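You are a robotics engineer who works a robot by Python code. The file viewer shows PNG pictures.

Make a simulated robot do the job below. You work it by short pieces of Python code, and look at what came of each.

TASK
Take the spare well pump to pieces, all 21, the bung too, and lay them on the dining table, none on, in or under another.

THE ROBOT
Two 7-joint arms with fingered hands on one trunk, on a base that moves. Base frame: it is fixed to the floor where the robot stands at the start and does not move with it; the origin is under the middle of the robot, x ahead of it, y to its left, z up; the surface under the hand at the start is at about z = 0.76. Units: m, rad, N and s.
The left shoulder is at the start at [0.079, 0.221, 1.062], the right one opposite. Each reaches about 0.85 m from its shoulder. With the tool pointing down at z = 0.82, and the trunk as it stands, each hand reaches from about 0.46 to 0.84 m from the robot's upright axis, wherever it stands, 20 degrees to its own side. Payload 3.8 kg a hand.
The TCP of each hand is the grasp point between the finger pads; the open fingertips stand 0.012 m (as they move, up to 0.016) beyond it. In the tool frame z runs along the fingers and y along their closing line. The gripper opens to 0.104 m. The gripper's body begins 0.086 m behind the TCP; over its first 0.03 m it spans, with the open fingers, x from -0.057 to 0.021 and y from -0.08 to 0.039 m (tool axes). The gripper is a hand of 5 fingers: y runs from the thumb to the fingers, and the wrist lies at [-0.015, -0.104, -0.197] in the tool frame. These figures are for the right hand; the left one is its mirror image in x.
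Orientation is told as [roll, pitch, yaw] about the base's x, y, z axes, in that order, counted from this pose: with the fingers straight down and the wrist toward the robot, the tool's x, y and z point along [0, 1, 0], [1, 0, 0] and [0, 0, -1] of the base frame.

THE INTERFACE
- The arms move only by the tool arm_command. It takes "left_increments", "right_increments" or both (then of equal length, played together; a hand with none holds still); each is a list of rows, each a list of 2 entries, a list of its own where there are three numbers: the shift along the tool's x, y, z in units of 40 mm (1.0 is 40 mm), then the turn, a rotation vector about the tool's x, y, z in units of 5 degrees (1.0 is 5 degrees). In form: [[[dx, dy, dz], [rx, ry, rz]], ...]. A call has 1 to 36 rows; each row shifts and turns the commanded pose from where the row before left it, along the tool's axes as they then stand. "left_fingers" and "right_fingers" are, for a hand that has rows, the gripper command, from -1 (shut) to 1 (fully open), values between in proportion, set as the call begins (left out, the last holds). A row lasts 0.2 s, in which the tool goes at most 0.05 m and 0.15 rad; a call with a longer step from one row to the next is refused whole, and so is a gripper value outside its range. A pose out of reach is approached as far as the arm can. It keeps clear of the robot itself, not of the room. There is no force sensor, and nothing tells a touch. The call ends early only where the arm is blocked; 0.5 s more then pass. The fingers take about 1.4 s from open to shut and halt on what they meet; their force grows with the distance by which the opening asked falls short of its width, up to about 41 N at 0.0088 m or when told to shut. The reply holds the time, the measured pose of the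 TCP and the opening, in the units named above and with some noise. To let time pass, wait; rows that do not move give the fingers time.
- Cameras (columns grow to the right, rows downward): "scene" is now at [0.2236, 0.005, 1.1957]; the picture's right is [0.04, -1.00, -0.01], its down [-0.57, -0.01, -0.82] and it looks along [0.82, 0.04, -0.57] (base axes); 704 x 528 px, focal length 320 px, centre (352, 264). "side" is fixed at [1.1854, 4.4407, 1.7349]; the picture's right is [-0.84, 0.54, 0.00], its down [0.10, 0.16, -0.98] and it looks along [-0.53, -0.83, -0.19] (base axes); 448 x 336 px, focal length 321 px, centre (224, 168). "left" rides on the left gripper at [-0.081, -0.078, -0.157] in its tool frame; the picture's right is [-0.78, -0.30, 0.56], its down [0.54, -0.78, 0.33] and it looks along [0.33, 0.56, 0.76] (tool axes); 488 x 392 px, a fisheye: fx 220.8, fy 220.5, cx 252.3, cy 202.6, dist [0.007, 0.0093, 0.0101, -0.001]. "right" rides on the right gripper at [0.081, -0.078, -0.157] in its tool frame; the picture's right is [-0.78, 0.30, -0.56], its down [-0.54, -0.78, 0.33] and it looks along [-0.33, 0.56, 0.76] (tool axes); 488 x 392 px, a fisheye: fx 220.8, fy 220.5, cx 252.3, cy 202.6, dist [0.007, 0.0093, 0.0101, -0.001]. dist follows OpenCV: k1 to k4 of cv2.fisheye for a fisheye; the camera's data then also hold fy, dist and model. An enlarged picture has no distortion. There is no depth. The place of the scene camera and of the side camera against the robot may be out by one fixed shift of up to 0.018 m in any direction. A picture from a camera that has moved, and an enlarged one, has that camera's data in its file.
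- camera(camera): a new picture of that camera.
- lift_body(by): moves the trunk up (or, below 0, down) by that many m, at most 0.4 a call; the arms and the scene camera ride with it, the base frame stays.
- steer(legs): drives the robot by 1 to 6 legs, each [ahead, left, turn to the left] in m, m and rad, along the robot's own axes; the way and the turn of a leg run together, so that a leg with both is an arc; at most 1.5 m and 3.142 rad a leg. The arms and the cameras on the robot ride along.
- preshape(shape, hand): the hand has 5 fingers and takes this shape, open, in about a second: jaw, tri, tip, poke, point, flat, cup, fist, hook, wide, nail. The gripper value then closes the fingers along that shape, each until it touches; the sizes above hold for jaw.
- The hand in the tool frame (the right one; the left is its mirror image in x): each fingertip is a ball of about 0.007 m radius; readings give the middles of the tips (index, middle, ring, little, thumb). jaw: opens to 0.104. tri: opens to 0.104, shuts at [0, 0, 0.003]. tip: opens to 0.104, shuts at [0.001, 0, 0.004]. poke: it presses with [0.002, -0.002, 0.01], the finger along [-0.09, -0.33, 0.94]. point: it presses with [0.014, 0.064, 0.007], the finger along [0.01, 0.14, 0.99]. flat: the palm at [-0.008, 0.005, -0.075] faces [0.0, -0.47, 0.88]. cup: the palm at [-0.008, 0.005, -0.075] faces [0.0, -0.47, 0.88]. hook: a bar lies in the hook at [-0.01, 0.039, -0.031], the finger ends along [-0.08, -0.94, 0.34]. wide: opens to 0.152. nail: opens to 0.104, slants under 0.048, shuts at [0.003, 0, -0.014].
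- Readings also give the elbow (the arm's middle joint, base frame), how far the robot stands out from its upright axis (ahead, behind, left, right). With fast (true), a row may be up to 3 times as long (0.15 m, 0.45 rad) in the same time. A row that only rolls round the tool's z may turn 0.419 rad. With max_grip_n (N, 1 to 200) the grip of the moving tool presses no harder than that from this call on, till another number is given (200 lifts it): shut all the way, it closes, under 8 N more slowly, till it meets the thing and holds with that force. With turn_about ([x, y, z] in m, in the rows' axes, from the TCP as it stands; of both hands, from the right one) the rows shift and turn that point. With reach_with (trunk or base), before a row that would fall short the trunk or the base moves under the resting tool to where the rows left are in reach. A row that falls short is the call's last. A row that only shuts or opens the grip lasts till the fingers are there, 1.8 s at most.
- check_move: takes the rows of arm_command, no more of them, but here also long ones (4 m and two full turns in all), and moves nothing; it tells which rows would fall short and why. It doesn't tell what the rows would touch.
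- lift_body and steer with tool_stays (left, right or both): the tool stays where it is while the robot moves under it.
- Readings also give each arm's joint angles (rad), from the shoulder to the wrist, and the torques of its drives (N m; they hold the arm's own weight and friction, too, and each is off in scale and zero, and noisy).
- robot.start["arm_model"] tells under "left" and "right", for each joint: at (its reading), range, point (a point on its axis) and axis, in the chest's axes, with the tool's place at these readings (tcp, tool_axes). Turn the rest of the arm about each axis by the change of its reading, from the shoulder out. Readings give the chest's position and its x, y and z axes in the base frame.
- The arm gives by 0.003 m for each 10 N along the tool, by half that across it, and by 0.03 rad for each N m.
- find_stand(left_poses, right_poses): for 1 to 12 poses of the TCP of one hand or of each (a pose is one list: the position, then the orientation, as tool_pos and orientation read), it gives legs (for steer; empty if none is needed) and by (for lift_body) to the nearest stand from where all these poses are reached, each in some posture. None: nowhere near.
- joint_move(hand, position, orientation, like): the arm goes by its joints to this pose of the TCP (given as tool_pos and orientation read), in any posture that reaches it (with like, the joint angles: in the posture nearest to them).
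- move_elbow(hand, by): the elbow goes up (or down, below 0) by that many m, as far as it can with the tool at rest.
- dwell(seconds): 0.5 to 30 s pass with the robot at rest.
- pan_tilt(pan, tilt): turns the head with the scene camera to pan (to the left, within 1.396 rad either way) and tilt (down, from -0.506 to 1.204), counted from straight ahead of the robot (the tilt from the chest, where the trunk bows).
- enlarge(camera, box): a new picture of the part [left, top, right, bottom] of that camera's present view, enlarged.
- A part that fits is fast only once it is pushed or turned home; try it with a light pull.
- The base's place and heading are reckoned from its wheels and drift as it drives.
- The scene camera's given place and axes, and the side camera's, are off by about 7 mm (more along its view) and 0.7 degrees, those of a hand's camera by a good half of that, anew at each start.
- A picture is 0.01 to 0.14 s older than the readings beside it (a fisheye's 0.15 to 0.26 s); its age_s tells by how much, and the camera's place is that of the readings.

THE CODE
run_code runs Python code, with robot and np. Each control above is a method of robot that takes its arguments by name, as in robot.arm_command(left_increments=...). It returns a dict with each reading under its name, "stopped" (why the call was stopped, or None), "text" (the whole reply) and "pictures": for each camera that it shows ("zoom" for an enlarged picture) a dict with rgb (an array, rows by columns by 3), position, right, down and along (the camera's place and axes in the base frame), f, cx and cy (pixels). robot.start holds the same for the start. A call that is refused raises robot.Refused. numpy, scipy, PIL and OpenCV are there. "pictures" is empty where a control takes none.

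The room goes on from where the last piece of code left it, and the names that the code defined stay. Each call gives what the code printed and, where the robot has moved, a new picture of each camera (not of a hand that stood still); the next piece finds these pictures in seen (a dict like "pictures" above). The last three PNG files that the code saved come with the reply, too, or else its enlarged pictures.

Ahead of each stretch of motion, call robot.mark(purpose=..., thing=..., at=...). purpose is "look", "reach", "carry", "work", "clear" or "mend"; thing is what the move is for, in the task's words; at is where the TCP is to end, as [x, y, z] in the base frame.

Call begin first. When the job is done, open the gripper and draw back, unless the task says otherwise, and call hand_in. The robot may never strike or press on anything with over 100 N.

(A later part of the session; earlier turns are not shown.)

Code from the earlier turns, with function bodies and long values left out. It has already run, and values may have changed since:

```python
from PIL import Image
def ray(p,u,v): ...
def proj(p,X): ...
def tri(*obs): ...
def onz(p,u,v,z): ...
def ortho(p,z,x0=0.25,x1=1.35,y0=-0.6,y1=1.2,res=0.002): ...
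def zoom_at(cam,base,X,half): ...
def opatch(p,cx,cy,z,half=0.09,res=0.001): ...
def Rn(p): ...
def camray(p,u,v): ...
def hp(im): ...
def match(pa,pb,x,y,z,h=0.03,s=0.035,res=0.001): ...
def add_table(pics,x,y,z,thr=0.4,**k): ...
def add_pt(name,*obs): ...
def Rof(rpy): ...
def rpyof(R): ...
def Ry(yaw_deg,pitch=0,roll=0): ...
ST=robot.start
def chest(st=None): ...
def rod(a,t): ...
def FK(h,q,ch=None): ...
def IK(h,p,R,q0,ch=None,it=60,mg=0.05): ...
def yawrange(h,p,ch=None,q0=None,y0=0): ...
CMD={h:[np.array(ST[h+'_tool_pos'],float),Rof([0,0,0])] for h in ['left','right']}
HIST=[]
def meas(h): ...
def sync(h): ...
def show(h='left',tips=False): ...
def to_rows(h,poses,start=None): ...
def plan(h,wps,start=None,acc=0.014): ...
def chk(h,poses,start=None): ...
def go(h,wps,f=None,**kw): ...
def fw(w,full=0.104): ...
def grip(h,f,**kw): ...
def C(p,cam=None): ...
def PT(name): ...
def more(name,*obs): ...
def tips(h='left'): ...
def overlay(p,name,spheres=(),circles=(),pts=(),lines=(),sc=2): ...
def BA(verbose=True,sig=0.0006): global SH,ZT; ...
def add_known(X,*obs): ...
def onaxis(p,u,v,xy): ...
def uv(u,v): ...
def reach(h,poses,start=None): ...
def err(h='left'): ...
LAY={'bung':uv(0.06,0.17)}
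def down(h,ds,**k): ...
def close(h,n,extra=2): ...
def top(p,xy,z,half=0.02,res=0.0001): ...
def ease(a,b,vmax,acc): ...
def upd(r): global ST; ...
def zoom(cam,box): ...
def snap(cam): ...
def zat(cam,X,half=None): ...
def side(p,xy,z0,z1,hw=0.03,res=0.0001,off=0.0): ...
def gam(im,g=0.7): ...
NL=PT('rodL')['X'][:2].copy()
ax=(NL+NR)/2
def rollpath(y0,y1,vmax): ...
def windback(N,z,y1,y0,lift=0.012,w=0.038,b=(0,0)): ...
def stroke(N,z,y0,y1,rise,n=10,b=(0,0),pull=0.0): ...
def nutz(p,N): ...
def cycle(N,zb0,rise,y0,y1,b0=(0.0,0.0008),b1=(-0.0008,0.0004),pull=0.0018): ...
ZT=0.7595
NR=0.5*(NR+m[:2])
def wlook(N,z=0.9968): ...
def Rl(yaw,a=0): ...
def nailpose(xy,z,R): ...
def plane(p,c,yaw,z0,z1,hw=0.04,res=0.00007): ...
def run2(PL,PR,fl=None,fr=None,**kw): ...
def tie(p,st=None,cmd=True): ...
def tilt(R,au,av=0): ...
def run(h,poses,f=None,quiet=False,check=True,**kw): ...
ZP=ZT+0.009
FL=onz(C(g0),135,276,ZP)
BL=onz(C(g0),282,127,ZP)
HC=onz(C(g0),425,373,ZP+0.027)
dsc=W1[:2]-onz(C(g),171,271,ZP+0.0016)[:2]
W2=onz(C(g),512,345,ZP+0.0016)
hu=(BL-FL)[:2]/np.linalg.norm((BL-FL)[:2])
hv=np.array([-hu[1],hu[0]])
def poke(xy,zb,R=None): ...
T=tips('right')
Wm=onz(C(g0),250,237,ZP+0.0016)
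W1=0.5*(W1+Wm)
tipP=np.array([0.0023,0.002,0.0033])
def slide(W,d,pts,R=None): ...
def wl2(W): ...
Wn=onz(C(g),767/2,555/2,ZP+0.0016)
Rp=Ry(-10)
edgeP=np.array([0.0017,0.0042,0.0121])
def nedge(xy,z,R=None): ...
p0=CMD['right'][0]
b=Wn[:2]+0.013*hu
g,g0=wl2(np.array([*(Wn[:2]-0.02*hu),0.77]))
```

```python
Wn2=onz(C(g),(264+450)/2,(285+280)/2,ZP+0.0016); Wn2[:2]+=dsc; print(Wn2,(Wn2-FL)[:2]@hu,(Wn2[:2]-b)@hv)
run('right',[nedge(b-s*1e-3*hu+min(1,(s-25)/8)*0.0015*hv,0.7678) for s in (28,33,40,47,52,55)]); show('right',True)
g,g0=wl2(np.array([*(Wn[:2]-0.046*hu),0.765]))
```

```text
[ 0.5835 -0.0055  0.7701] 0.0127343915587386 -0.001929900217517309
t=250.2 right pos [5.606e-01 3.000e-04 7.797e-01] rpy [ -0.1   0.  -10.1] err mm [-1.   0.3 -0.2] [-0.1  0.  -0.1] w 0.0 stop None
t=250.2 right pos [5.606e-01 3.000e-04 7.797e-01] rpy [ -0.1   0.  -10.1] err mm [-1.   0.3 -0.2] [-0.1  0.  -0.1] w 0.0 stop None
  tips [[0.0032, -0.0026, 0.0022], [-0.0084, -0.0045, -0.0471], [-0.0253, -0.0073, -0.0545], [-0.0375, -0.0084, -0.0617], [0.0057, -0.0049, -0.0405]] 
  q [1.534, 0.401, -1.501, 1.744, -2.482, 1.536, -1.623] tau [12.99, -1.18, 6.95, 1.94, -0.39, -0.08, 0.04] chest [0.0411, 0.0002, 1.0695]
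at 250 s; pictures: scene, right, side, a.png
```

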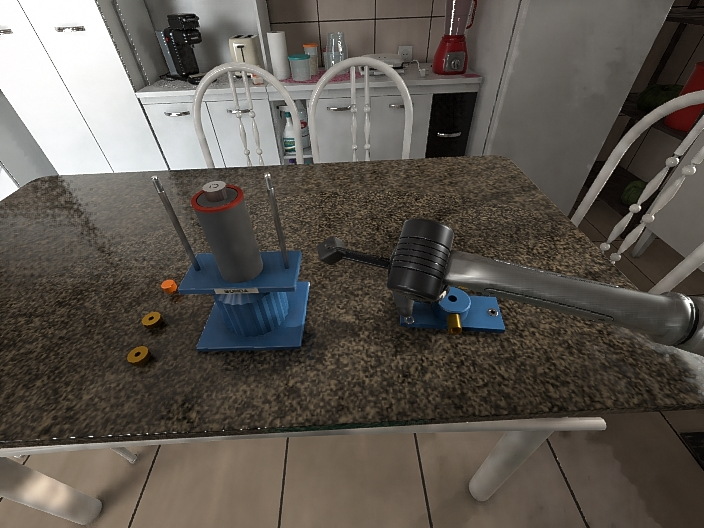

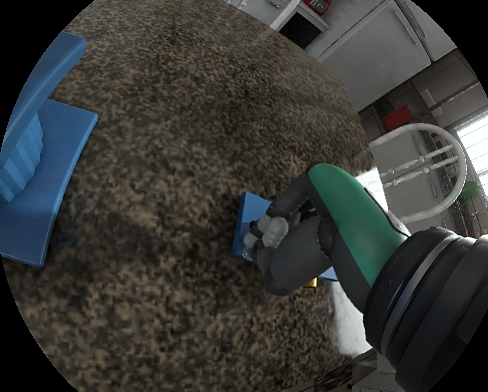

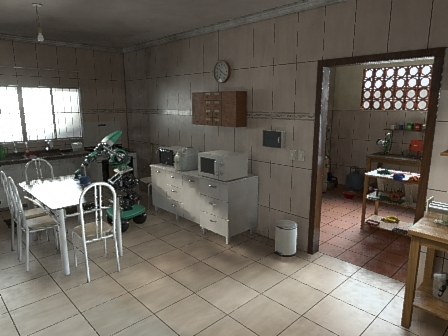

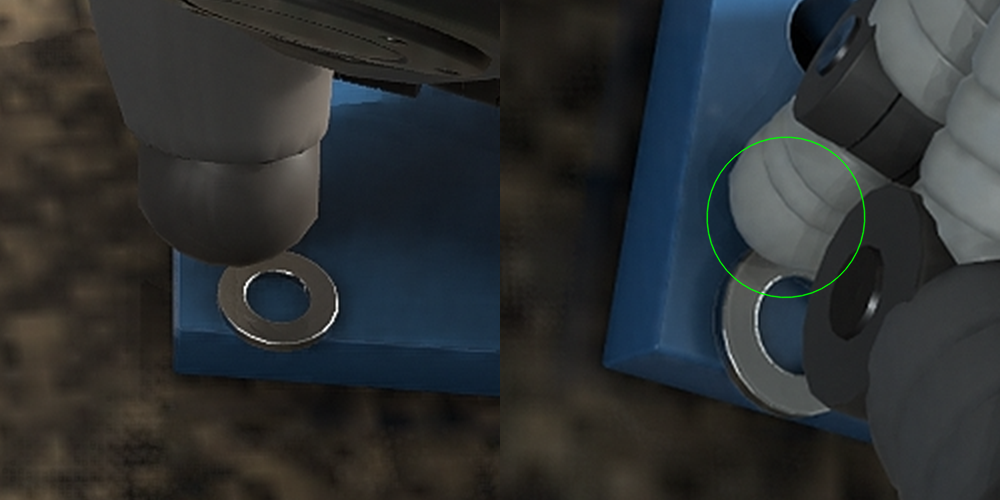

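```python
def sc2(u,v,z): X=onz(C(g),(u+450)/2,(v+280)/2,z); X[:2]+=dsc; return X
Wn2=sc2(278,297,ZP+0.0016); FL=sc2(175,338,ZP); F2=sc2(499,352,ZP); hv=(FL-F2)[:2]/np.linalg.norm((FL-F2)[:2]); hu=np.array([hv[1],-hv[0]])
e=CMD['right'][0]+CMD['right'][1]@edgeP
print(Wn2,FL,hu,'centre to edge',(Wn2-FL)[:2]@hu,'nail-washer u,v',(e-Wn2)[:2]@hu,(e-Wn2)[:2]@hv)
b=e[:2]-((e-Wn2)[:2]@hv)*hv*0.7
run('right',[nedge(e[:2],0.7687)]+[nedge(b-s*1e-3*hu,0.7688) for s in (2,6,11,16,20)]); show('right',True)
g,g0=wl2(np.array([*(Wn2[:2]-0.016*hu),0.765]))
```

```text
[ 0.5526 -0.0032  0.7701] [0.5453 0.0101 0.7685] [0.99754103 0.07008485] centre to edge 0.006349921038681953 nail-washer u,v 0.013714535048238337 0.0032134182787053166
t=252.1 right pos [ 0.5414 -0.0031  0.7819] rpy [  0.1  -0.1 -10.1] err mm [-0.4  0.5  1. ] [ 0.  -0.1 -0.1] w 0.0 stop None
t=252.1 right pos [ 0.5414 -0.0031  0.7819] rpy [  0.1  -0.1 -10.1] err mm [-0.4  0.5  1. ] [ 0.  -0.1 -0.1] w 0.0 stop None
  tips [[0.0018, 0.0033, 0.0043], [-0.0084, -0.0045, -0.0471], [-0.0253, -0.0073, -0.0545], [-0.0375, -0.0084, -0.0617], [0.0054, -0.0026, -0.0412]] 
  q [1.529, 0.431, -1.506, 1.826, -2.489, 1.573, -1.585] tau [11.66, -0.37, 5.93, 2.03, 0.07, 0.2, -0.04] chest [0.0408, 0.0003, 1.0696]
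at 252 s; pictures: scene, right, side, a.png
```

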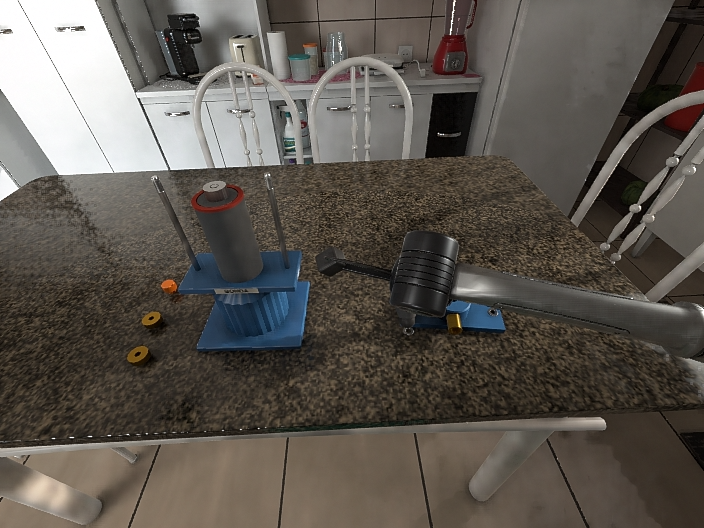

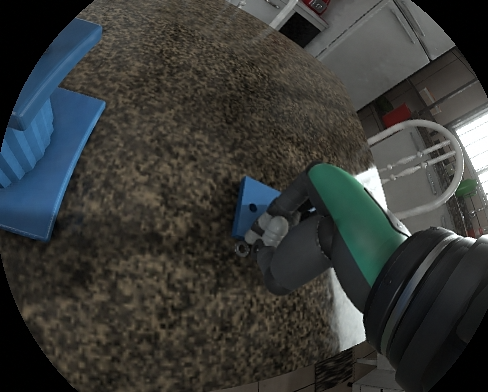

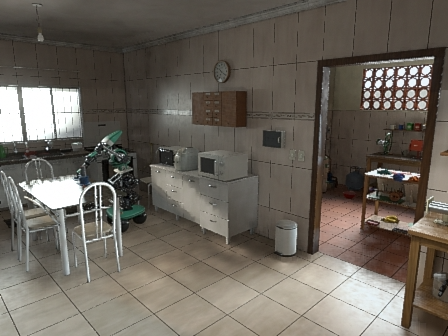

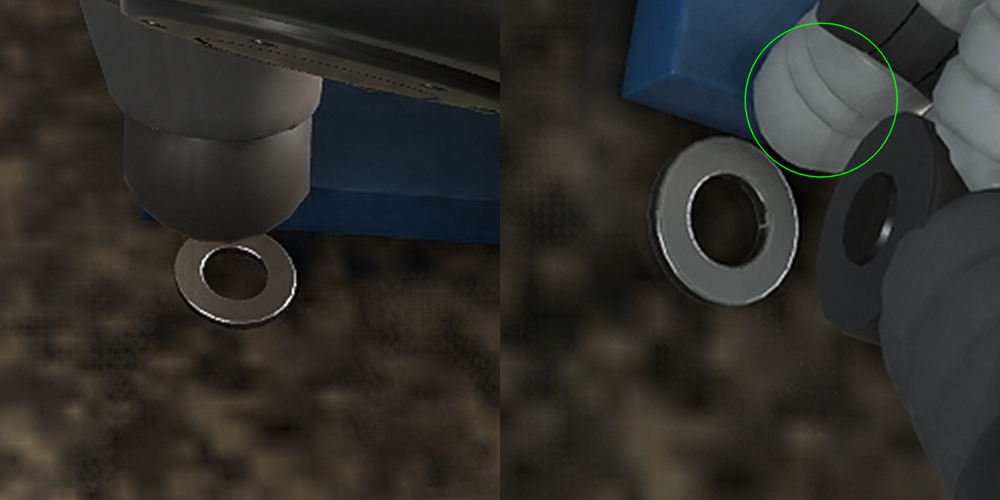

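```python
X=sc2(236,275,ZT+0.0016); LAY['washL']=X[:2]; print(X)
gw=zat('scene',[0.575,-0.14,0.77]); Image.fromarray(gw['rgb']).save('a.png')
```

```text
[ 0.5374 -0.0031  0.7611]
at 252 s; pictures: a.png
```

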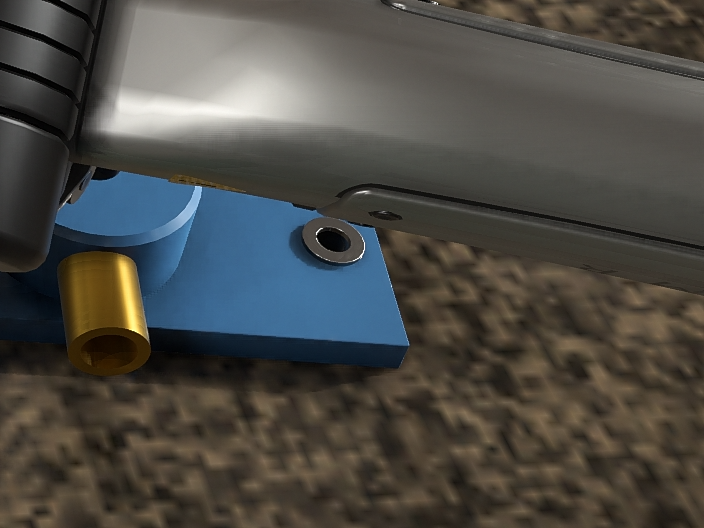

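```python
def scg(p,u,v,z): X=onz(C(p),u,v,z); X[:2]+=dsc; return X
W2=scg(gw,334,240,ZP+0.0016); FR=scg(gw,409,344,ZP); F2=scg(gw,160,326,ZP); hv=(F2-FR)[:2]/np.linalg.norm((F2-FR)[:2]); hu=np.array([hv[1],-hv[0]])
print(W2,FR,hu,(W2-FR)[:2]@hu,(W2-FR)[:2]@hv)
b=W2[:2]+0.0145*hu; Rp=Ry(0)
robot.mark(purpose='reach',thing='right washer',at=[*b,0.781])
p0=CMD['right'][0]
go('right',[([p0[0],p0[1],0.828],None,0.02,0.025),(nedge(b,0.816)[0],Rp,0.035,0.025),(nedge(b,0.7735)[0],Rp,0.008)])
g,g0=wl2(W2); print(tips('right')[0])
```

```text
[ 0.5852 -0.1367  0.7701] [ 0.5534 -0.1503  0.7685] [0.99938303 0.03512209] 0.03225804071457531 0.012474726820928997
t=254.9 right pos [ 0.5951 -0.1377  0.783 ] rpy [-0.2  0.1 -0.1] err mm [-0.4  0.2 -2.6] [-0.2  0.1 -0.1] w 0.0 stop None
[ 0.59489656 -0.1359136   0.77949324]
at 255 s; pictures: scene, right, side, a.png
```

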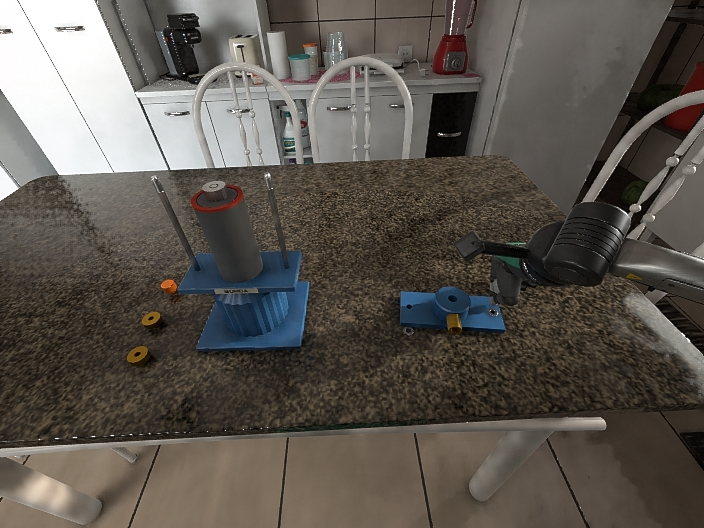

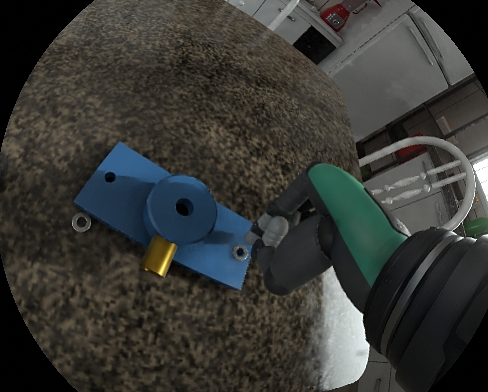

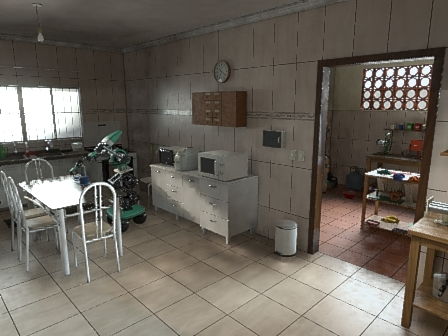

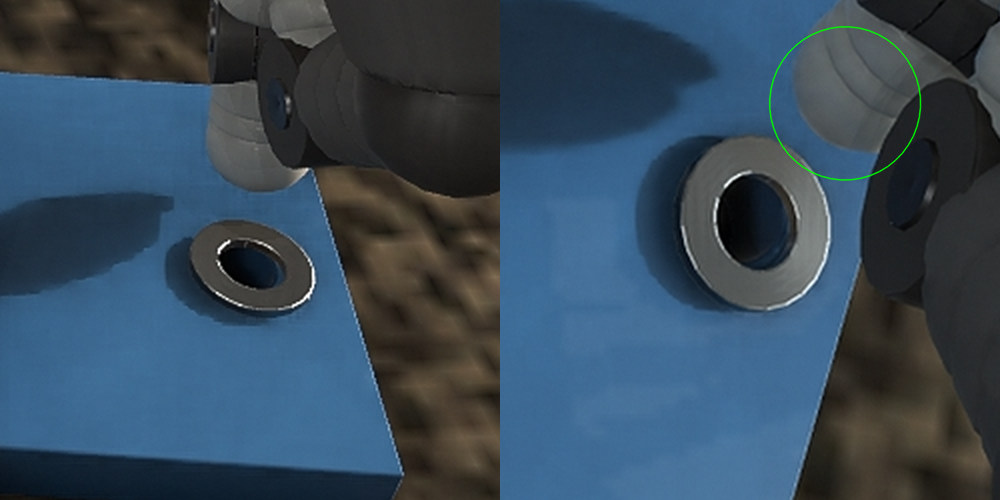

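```python
Wm=onz(C(g0),(255+238)/2,(222+238)/2,ZP+0.0016); print(Wm,W2)
lat=0.5*((Wm-W2)[:2]@hv); b=b+lat*hv
LAY['washR']=W2[:2]-0.042*hu
robot.mark(purpose='carry',thing='right washer',at=[*LAY['washR'],0.781])
run('right',[nedge(b,0.7715),nedge(b-0.0005*hu,0.7703)]+[nedge(b-s*1e-3*hu,0.7702) for s in (3,8,14,20,25,28)]); show('right',True)
g,g0=wl2(np.array([*(W2[:2]-0.022*hu),0.77]))
```

```text
[ 0.5843 -0.1358  0.7701] [ 0.5852 -0.1367  0.7701]
t=257.2 right pos [ 0.5677 -0.1379  0.782 ] rpy [-0.2  0.1 -0.1] err mm [ 0.2  0.5 -0.3] [-0.2  0.1 -0.1] w 0.0 stop None
t=257.2 right pos [ 0.5677 -0.1379  0.782 ] rpy [-0.2  0.1 -0.1] err mm [ 0.2  0.5 -0.3] [-0.2  0.1 -0.1] w 0.0 stop None
  tips [[0.0018, -0.0002, 0.0035], [-0.0084, -0.0045, -0.0471], [-0.0253, -0.0073, -0.0545], [-0.0375, -0.0084, -0.0617], [0.0054, -0.0026, -0.0412]] 
  q [1.506, 0.873, -1.454, 1.955, -2.396, 1.253, -1.955] tau [13.12, 0.29, 8.12, 2.0, -0.52, -0.42, 0.05] chest [0.0414, 0.0001, 1.0695]
at 257 s; pictures: scene, right, side, a.png
```

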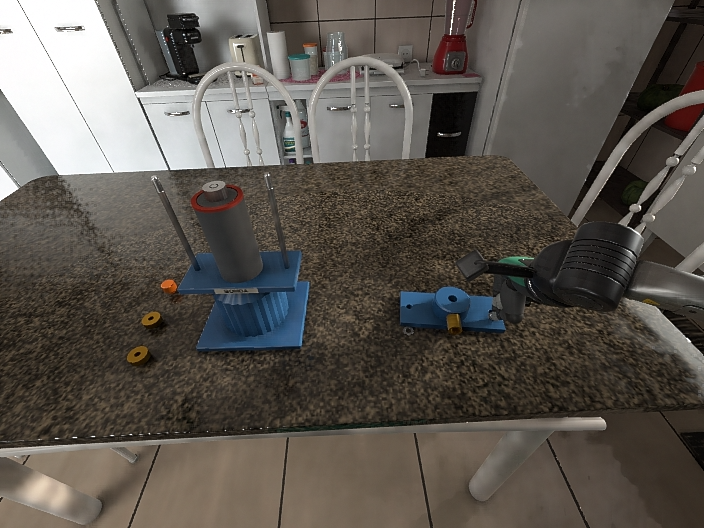

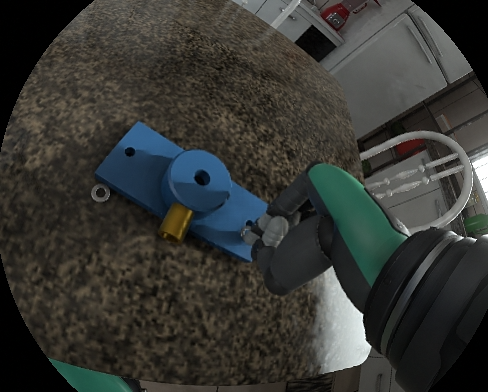

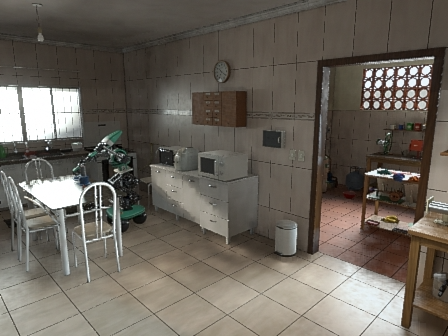

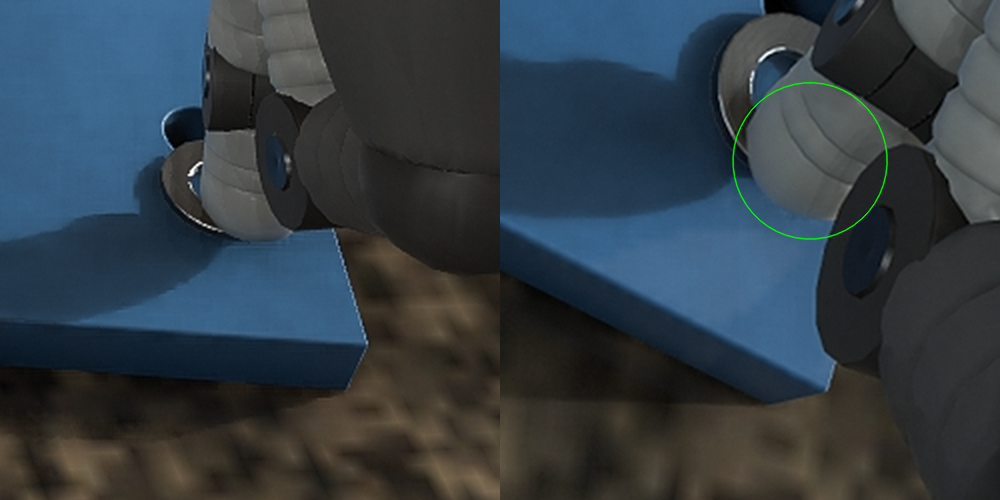

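```python
run('right',[nedge(b-s*1e-3*hu,0.7696) for s in (29,33,39,46,53,59,62)]); show('right',True)
g,g0=wl2(np.array([*(W2[:2]-0.038*hu),0.766]))
```

```text
t=259.2 right pos [ 0.5336 -0.1378  0.7813] rpy [-0.3  0.  -0.1] err mm [ 0.1  1.8 -0.4] [-0.3  0.  -0.1] w 0.0 stop None
t=259.2 right pos [ 0.5336 -0.1378  0.7813] rpy [-0.3  0.  -0.1] err mm [ 0.1  1.8 -0.4] [-0.3  0.  -0.1] w 0.0 stop None
  tips [[0.0018, -0.0002, 0.0035], [-0.0084, -0.0045, -0.0471], [-0.0253, -0.0073, -0.0545], [-0.0375, -0.0084, -0.0617], [0.0054, -0.0026, -0.0412]] 
  q [1.487, 0.934, -1.459, 2.084, -2.428, 1.292, -1.894] tau [11.71, 0.45, 7.87, 1.93, -0.63, -0.47, 0.08] chest [0.0413, 0.0001, 1.0695]
at 259 s; pictures: scene, right, side, a.png
```

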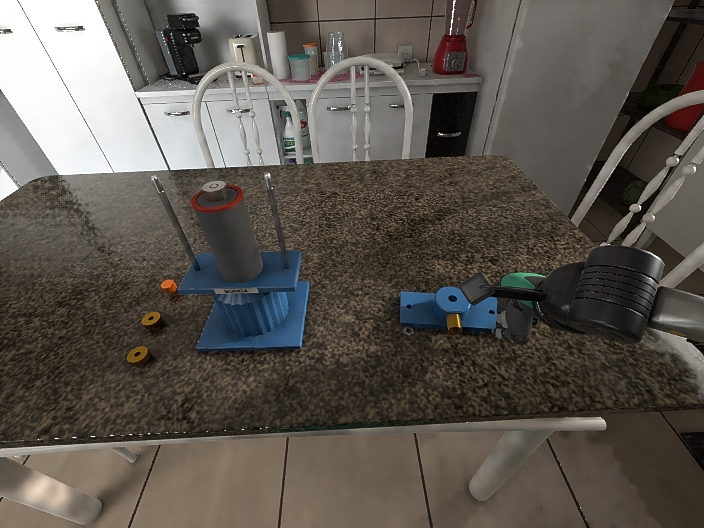

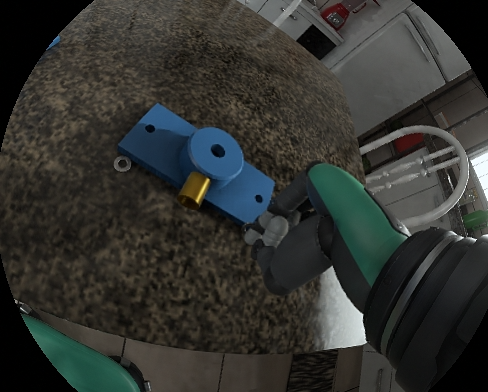

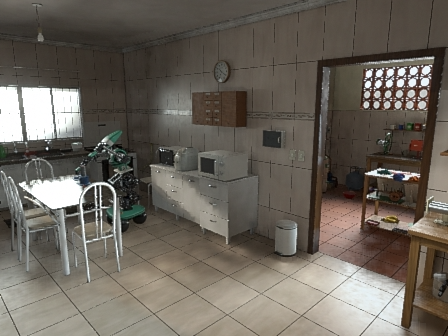

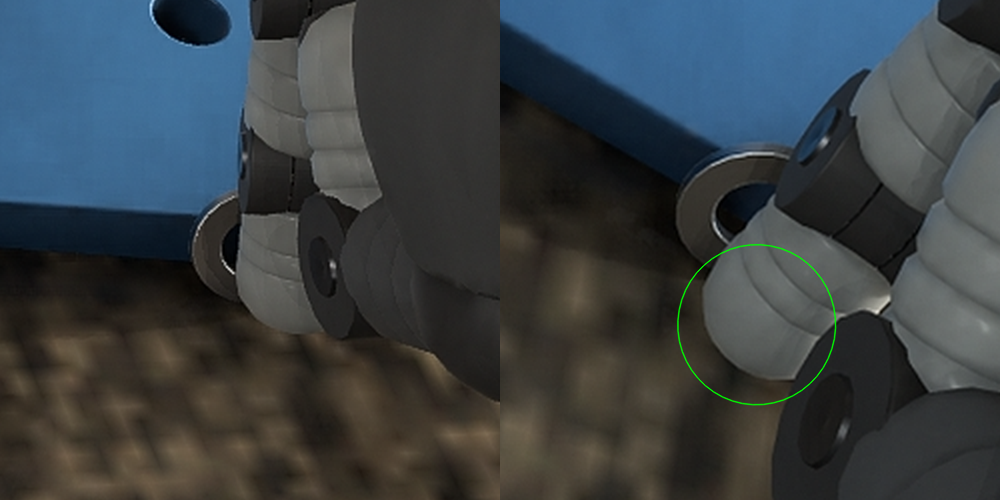

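```python
pr=C(snap('right')); SP=onz(pr,189,202,0.782); HC=onz(pr,218.5,150.5,0.7955); print(SP,HC)
d=(HC-SP)[:2]/np.linalg.norm((HC-SP)[:2]); d=0.5*(d+hu); d/=np.linalg.norm(d); s0=HC[:2]-0.046*d; print(d,s0)
LAY['head']=HC[:2]+0.035*d
robot.mark(purpose='carry',thing='pump head',at=[*(s0+0.03*d),0.786])
e=CMD['right'][0]+CMD['right'][1]@edgeP
go('right',[(nedge(e[:2]-0.022*hu,0.776)[0],None,0.015,0.012),(nedge(s0-0.022*d,0.776)[0],None,0.02,0.012),(nedge(s0+0.031*d,0.776)[0],None,0.008)])
robot.mark(purpose='clear',thing='pump head',at=[*(s0+0.01*d),0.85])
go('right',[(nedge(s0+0.016*d,0.78)[0],None,0.012,0.008),(nedge(s0+0.012*d,0.86)[0],None,0.03)])
g0=zat('right',[0.57,-0.07,0.765],100)
```

```text
[ 0.5315 -0.0705  0.782 ] [ 0.5838 -0.0684  0.7955]
[0.99929206 0.03762148] [ 0.53783257 -0.07013059]
t=261.9 right pos [ 0.5644 -0.0692  0.7881] rpy [-0.2  0.  -0.1] err mm [-0.2  1.5  0. ] [-0.2  0.  -0.1] w 0.0 stop None
t=263.4 right pos [ 0.5447 -0.0707  0.871 ] rpy [-0.2  0.  -0.1] err mm [-0.9  0.7 -1.1] [-0.2  0.  -0.1] w 0.0 stop None
at 263 s; pictures: scene, right, side, 643_zoom.png
```

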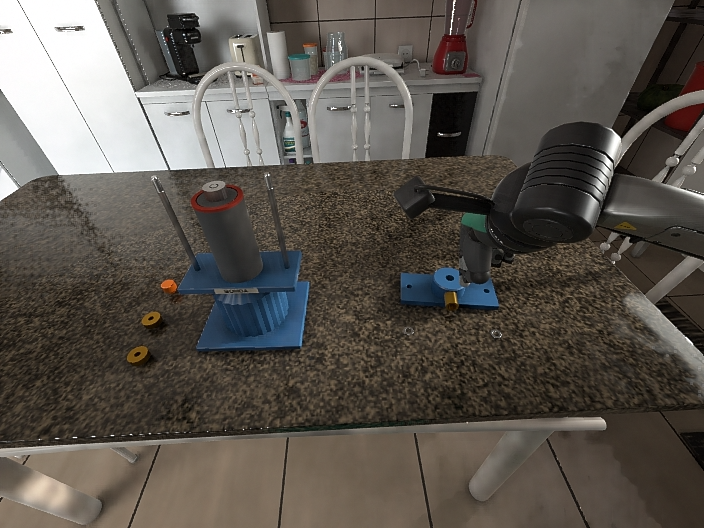

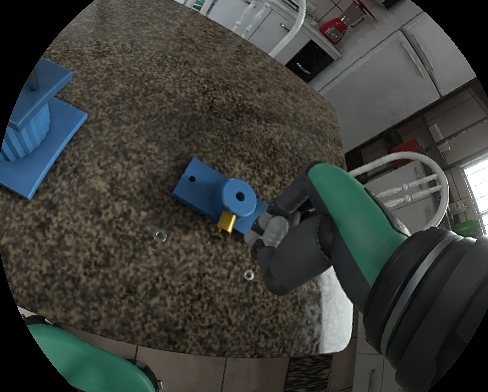

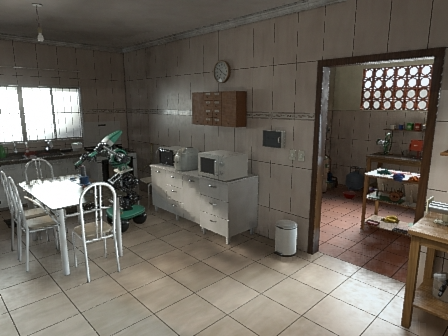

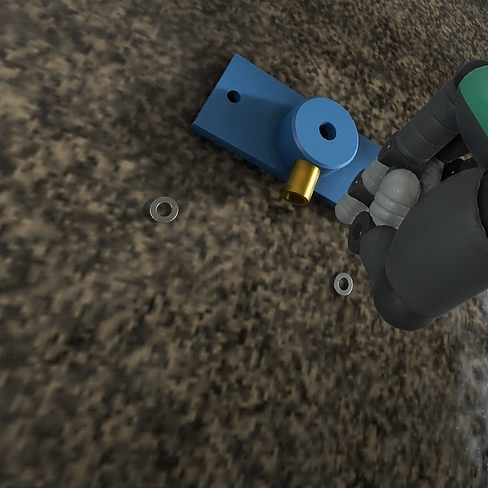

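```python
CMD['right'][0]=CMD['right'][0]+[-0.0003,0.0007,-0.0012]
EL=np.array([np.array(h['left_tool_pos']) for h in HIST[-22:]]); print(np.unique(EL,axis=0).mean(0)-CMD['left'][0])
robot.mark(purpose='look',thing='gasket and shaft nut',at=[*CMD['left'][0]])
upd(robot.pan_tilt(pan=0.5,tilt=0.45))
g=zat('scene',[*ax,0.985]); g1=zat('left',[*ax,0.985],41)
Image.fromarray(gam(side(g,ax,0.955,1.02,0.04))).save('a.png')
overlay(g1,'b.png',[],[([*ax,0.986],0.029)]+[([*n,1.0135],0.003) for n in (NL,NR)],sc=2)
```

```text
[-0.00124211 -0.00206316  0.00042105]
at 265 s; pictures: scene, side, a.png, b.png
```

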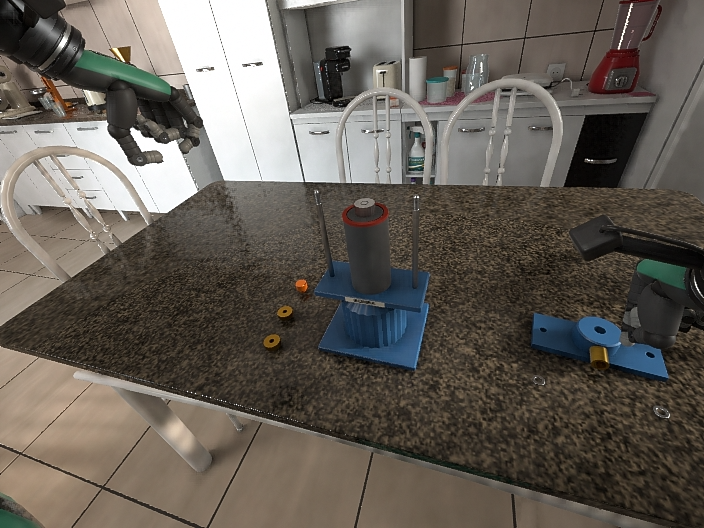

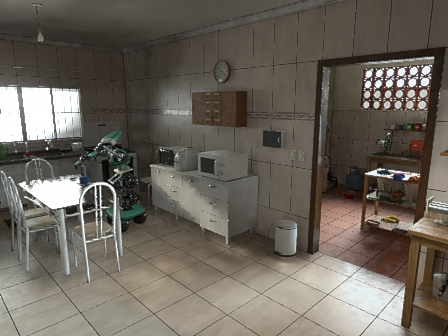

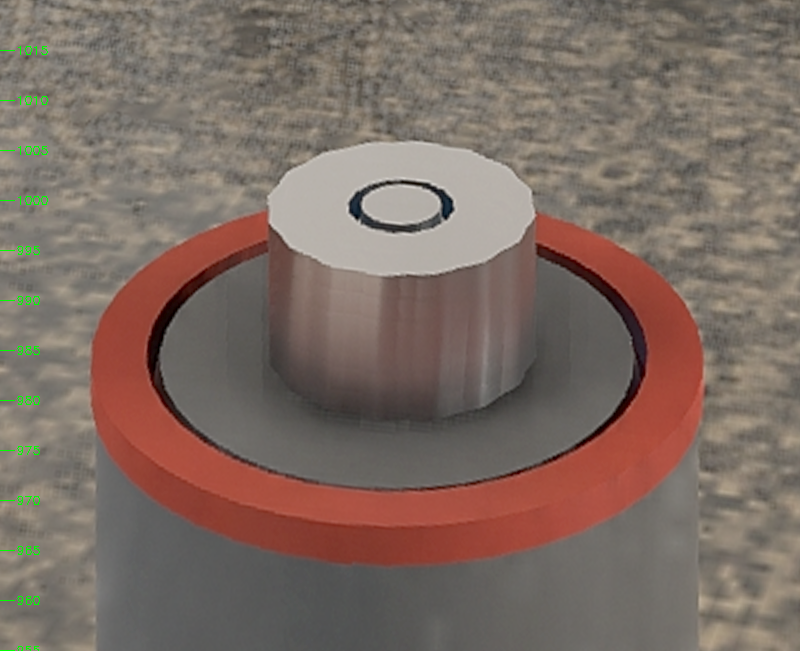

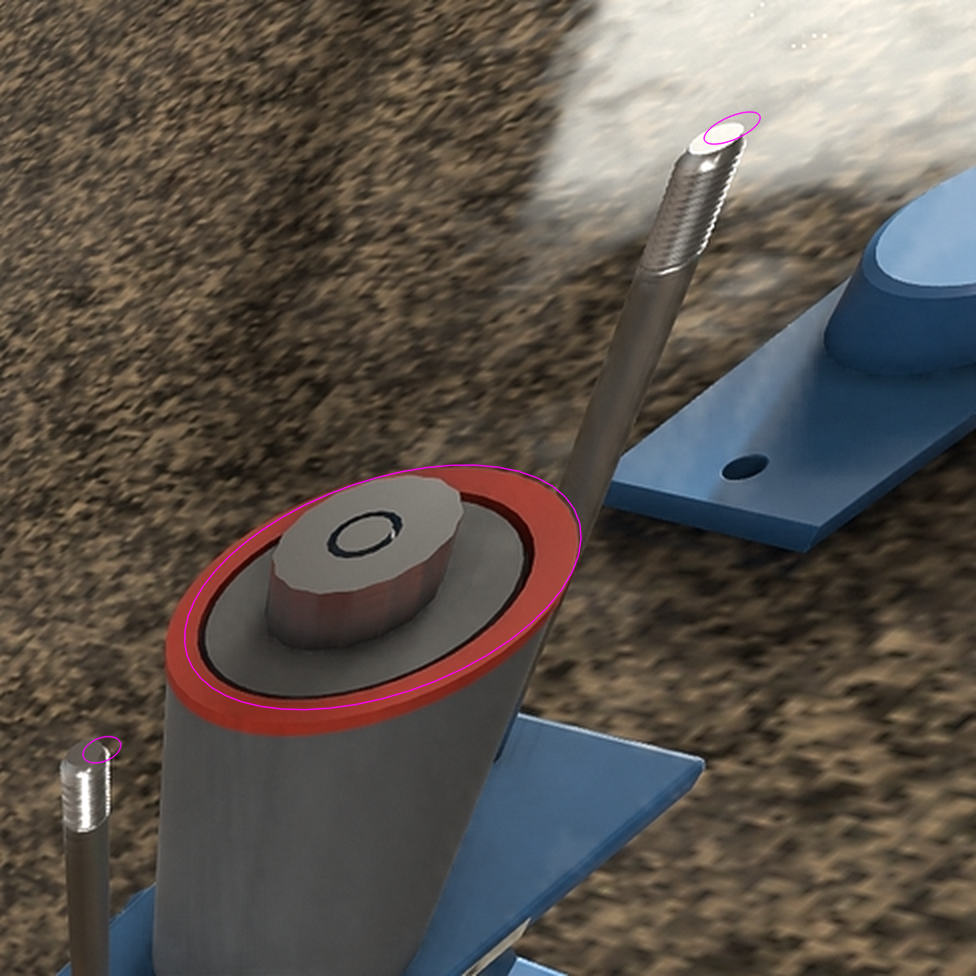

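```python
CMD['left'][0]=CMD['left'][0]+[-0.0012,-0.002,0.0004]
def trim(h,k=0.4):
    e=err(h)
    if np.linalg.norm(e)<0.005: CMD[h][0]=CMD[h][0]+k*e
robot.mark(purpose='reach',thing='gasket',at=[*ax,0.988])
upd(robot.preshape(shape='tri',hand='left'))
go('left',[([*ax,1.06],Ry(9),0.036,0.025),([*ax,1.012],Ry(9),0.014)],fw(0.072)); trim('left')
def tlook(z,r,z0,z1,hw=0.055,N=None):
    N=ax if N is None else N
    g=zat('scene',[*N,z+0.005]); g0=zat('left',[*N,z],60); T=tips()
    a=gam(side(g,N,z0,z1,hw,0.0002 if hw>0.04 else 0.0001)); b=overlay(g0,None,[(x,0.007) for x in T[[0,1,4]]],[([*N,z],r)],sc=1)
    H=max(a.shape[0],b.shape[0]); pad=lambda m:np.pad(m,((0,H-m.shape[0]),(0,0),(0,0)))
    Image.fromarray(np.hstack([pad(a),pad(b)])).save('a.png'); print('tips',ST['left_fingertips'][0],ST['left_fingertips'][1],ST['left_fingertips'][4]); return g,g0
g,g0=tlook(0.9995,0.0135,0.95,1.045)
```

```text
t=268.9 left pos [0.5383 0.2474 1.0126] rpy [-0.3  0.2  9.2] err mm [ 1.6 -0.2  0.6] [-0.3  0.1  0.2] w 0.073 stop None
tips [-0.0087, 0.0419, 0.0043] [0.0095, 0.0429, 0.0041] [0.0, -0.0434, 0.0033]
at 269 s; pictures: scene, left, side, a.png
```

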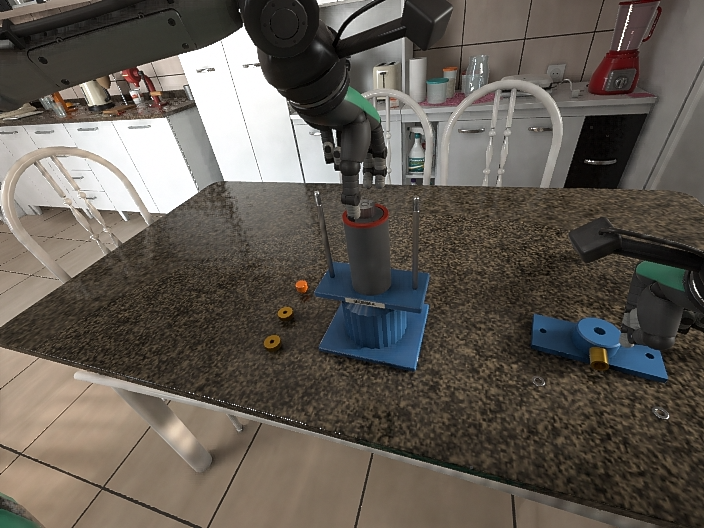

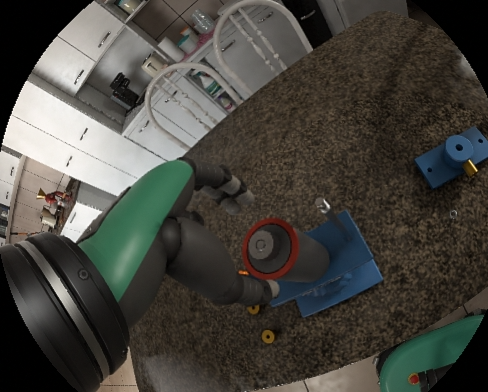

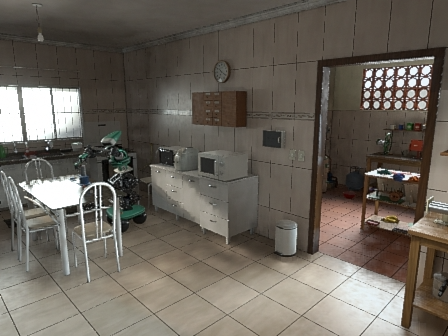

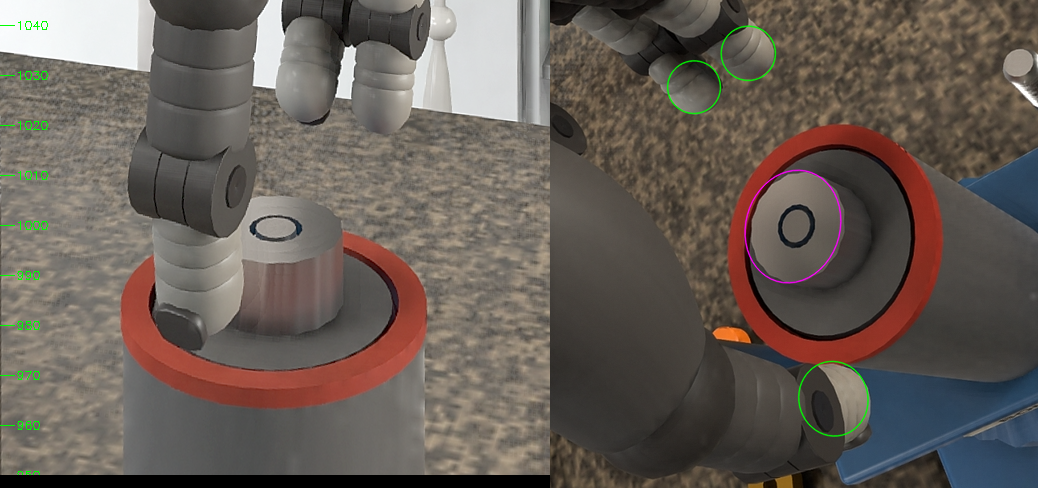

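```python
go('left',[([*ax,0.9878],None,0.01)]); trim('left',0.3)
run('left',[tuple(CMD['left'])]*3,-1,max_grip_n=3)
LAY['gasket']=t=uv(0.12,0.265)
robot.mark(purpose='carry',thing='gasket',at=[*t,0.772])
p0=CMD['left'][0].copy(); R9=Ry(9)
run('left',[(p0+[0,0,d],R9) for d in (0.002,0.005,0.010,0.016,0.020)])
g,g0=tlook(0.9995,0.0135,0.95,1.045)
```

```text
t=270.0 left pos [0.5374 0.2493 0.9879] rpy [-0.3  0.1  9.2] err mm [0.7 1.7 0.1] [-0.3  0.1  0.2] w 0.073 stop None
t=271.6 left pos [0.5372 0.2494 0.9881] rpy [-0.3  0.1  9.2] err mm [0.3 1.3 0.3] [-0.3  0.1  0.2] w 0.055 stop None
t=273.1 left pos [0.5378 0.2484 1.0071] rpy [-0.3  0.1  9.2] err mm [ 0.9  0.3 -0.7] [-0.3  0.1  0.2] w 0.055 stop None
tips [-0.0086, 0.034, 0.0039] [0.0087, 0.033, 0.0044] [0.0002, -0.0366, 0.0032]
at 273 s; pictures: scene, left, side, a.png
```

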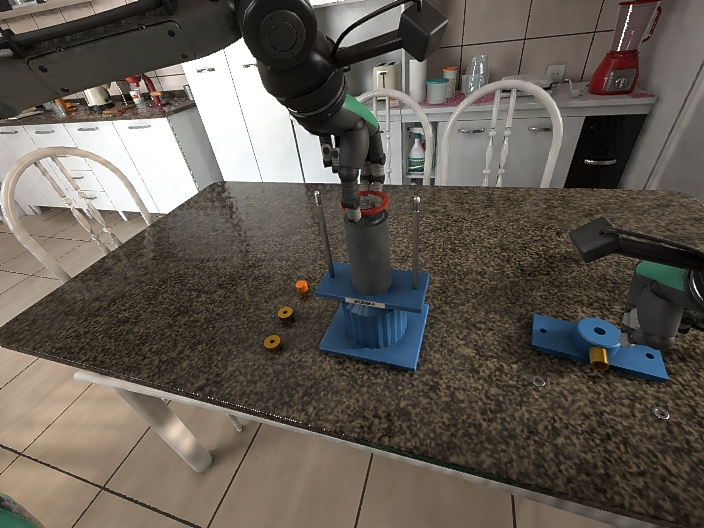

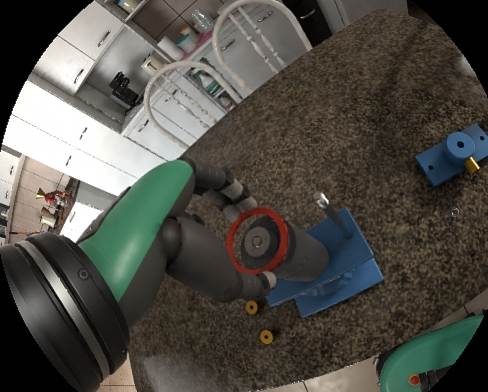

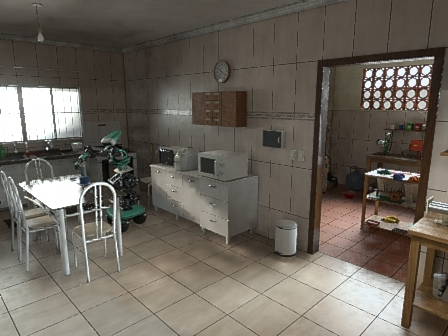

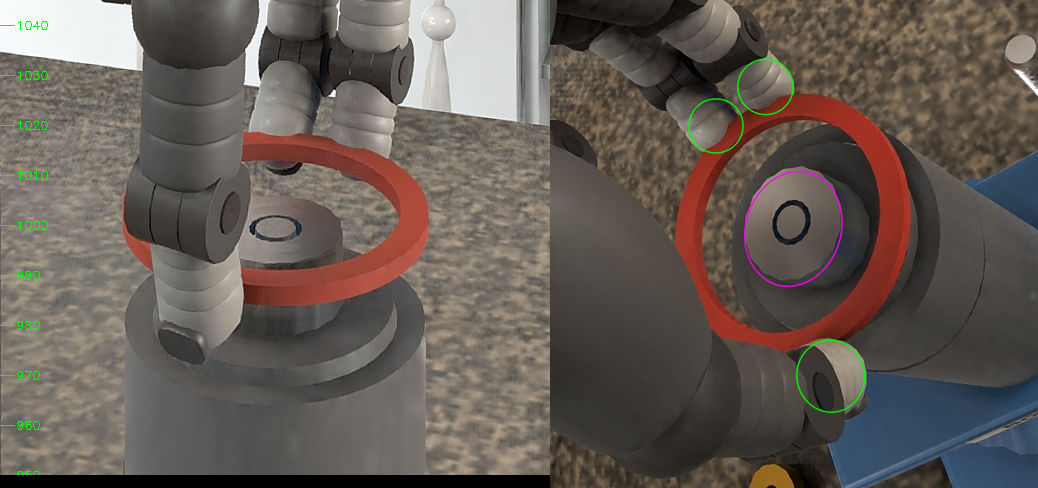

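```python
def carry(t,z,yaw=9,ztop=1.05,h='left'):
    p=CMD[h][0]
    P=plan(h,[([p[0],p[1],max(ztop+0.02,p[2]+0.002)],None,0.03,0.022),([*t,ztop+0.015],Ry(yaw),0.044,0.09),([*t,z+0.018],None,0.044,0),([*t,z],None,0.007)])
    run(h,P)
carry(t,ZT+0.013,5)
g=zat('scene',[*t,0.77]); 
robot.mark(purpose='clear',thing='gasket',at=[*t,0.83])
grip('left',fw(0.074)); trim('left',0.2)
g2=zat('scene',[*t,0.77]); Image.fromarray(np.hstack([g['rgb'][100:430,150:550],g2['rgb'][100:430,150:550]])).save('a.png')
```

```text
t=277.1 left pos [0.606  0.5313 0.7729] rpy [ 0.  -0.2  5. ] err mm [-0.4  1.2  0.4] [ 0.  -0.2  0. ] w 0.055 stop None
t=278.5 left pos [0.6055 0.5312 0.7727] rpy [ 0.  -0.2  5. ] err mm [-0.9  1.1  0.2] [ 0.  -0.2  0. ] w 0.0765 stop None
at 279 s; pictures: scene, left, side, a.png
```

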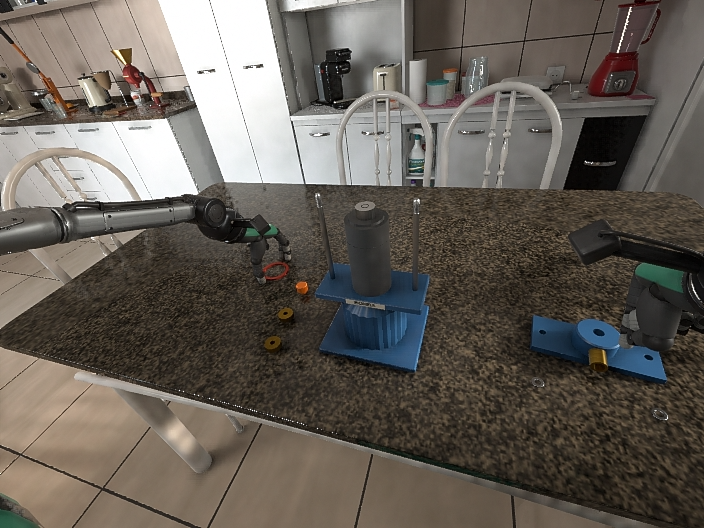

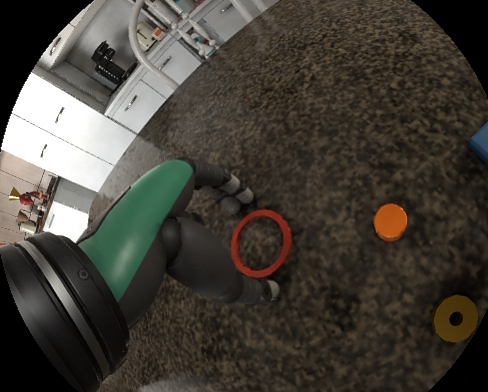

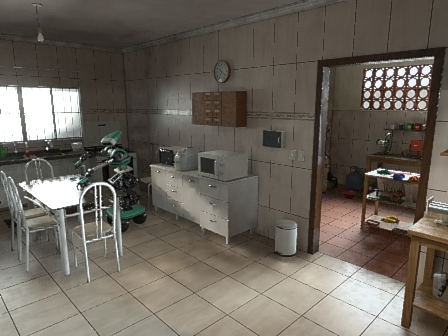

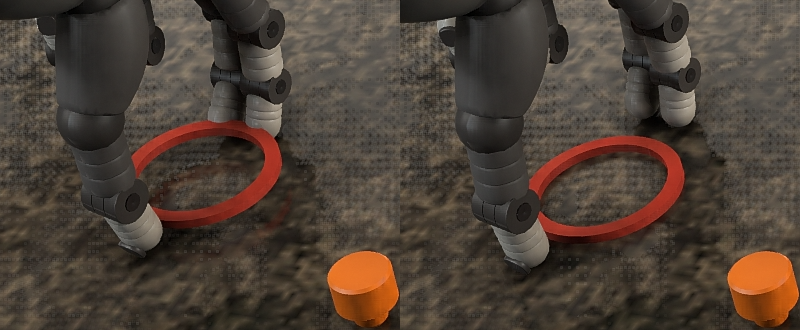

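```python
robot.mark(purpose='reach',thing='shaft nut',at=[*ax,1.0])
P=plan('left',[([*t,0.80],None,0.02,0.01),([*t,1.07],Ry(-50),0.044,0.08),([*ax,1.07],Ry(-120),0.04,0.03),([*ax,1.018],Ry(-130),0.012)])
print(chk('left',P[2::3]+[P[-1]]+[([*ax,1.0],Ry(y)) for y in np.arange(-130,100,10)])[:300])
run('left',P[:4]); run('left',P[4:],fw(0.038)); trim('left')
g,g0=tlook(0.9995,0.0135,0.97,1.03,0.035)
```

```text
left hand would fall short: row 3 (row 3: the arm is stretched; short by 0.009 m and 0.035 rad; another posture of the arm reaches the last pose; with reach_with the robot looks for a place from which the rows are in reach)
left fingertips at the last pose, as now bent (base frame): [[0.546, 0.292, 
t=279.8 left pos [0.6067 0.5309 0.8795] rpy [ -0.1   0.  -10.9] err mm [0.3 0.8 1. ] [-0.1  0.   0.1] w 0.0759 stop None
Traceback (most recent call last):
  File "code82", line 4, in <module>
    run('left',P[:4]); run('left',P[4:],fw(0.038)); trim('left')
                       ~~~^^^^^^^^^^^^^^^^^^^^^^^^
  File "code65", line 7, in run
    if not t.startswith('every row'): raise RuntimeError('not moved: '+t[:400])
                                      ^^^^^^^^^^^^^^^^^^^^^^^^^^^^^^^^^^^^^^^^^
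RuntimeError: not moved: left hand would fall short: row 5, 6 (row 5: the arm is stretched; short by 0.013 m and 0.07 rad; another posture of the arm reaches the last pose; with reach_with the robot looks for a place from which the rows are in reach)
left fingertips at the last pose, as now bent (base frame): [[0.502, 0.22, 1.014], [0.516, 0.209, 1.014], [0.561, 0.238, 1.074], [0.57, 0.231, 1.08], [0.566, 0.283, 1.015]]
at 280 s; pictures: scene, left, side
```

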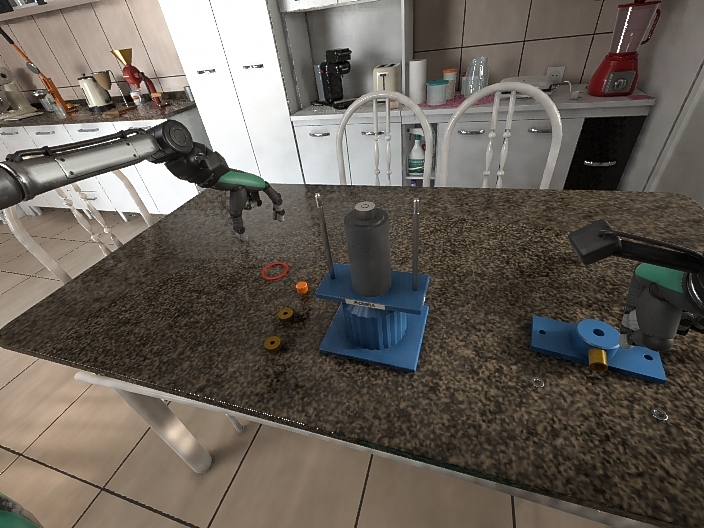

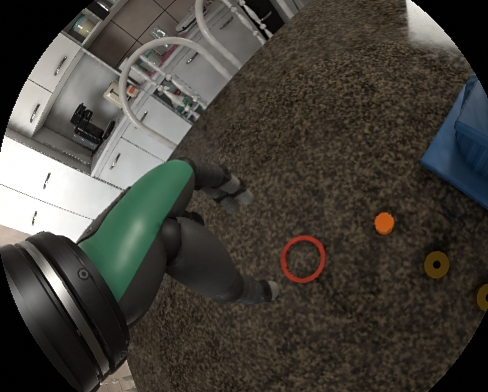

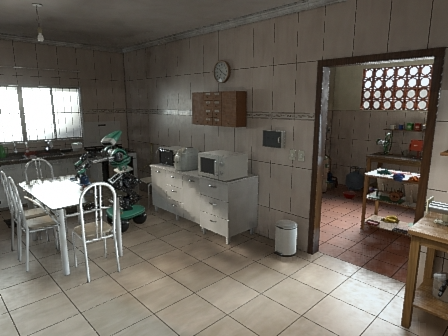

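```python
P=plan('left',[([0.55,0.44,1.06],Ry(-55),0.044,0.06),([*ax,1.06],Ry(-120),0.04,0.03),([*ax,1.018],Ry(-130),0.012)])
print(chk('left',P[2::3]+[P[-1]]+[([*ax,1.0],Ry(y)) for y in np.arange(-130,100,10)])[:200])
run('left',P,fw(0.038)); trim('left')
g,g0=tlook(0.9995,0.0135,0.97,1.03,0.035)
```

```text
every row is in reach
left fingertips at the last pose, as now bent (base frame): [[0.546, 0.292, 0.996], [0.528, 0.292, 0.996], [0.512, 0.241, 1.056], [0.501, 0.24, 1.062], [0.537, 0.203, 0.997]]
t=283.9 left pos [0.5354 0.2484 1.0161] rpy [-1.0e-01  0.0e+00 -1.3e+02] err mm [-1.3  0.8 -1.9] [ 0.  0. -0.] w 0.0399 stop None
tips [-0.0082, 0.0267, 0.004] [0.0089, 0.0254, 0.004] [-0.0003, -0.0271, 0.0039]
at 284 s; pictures: scene, left, side, a.png
```

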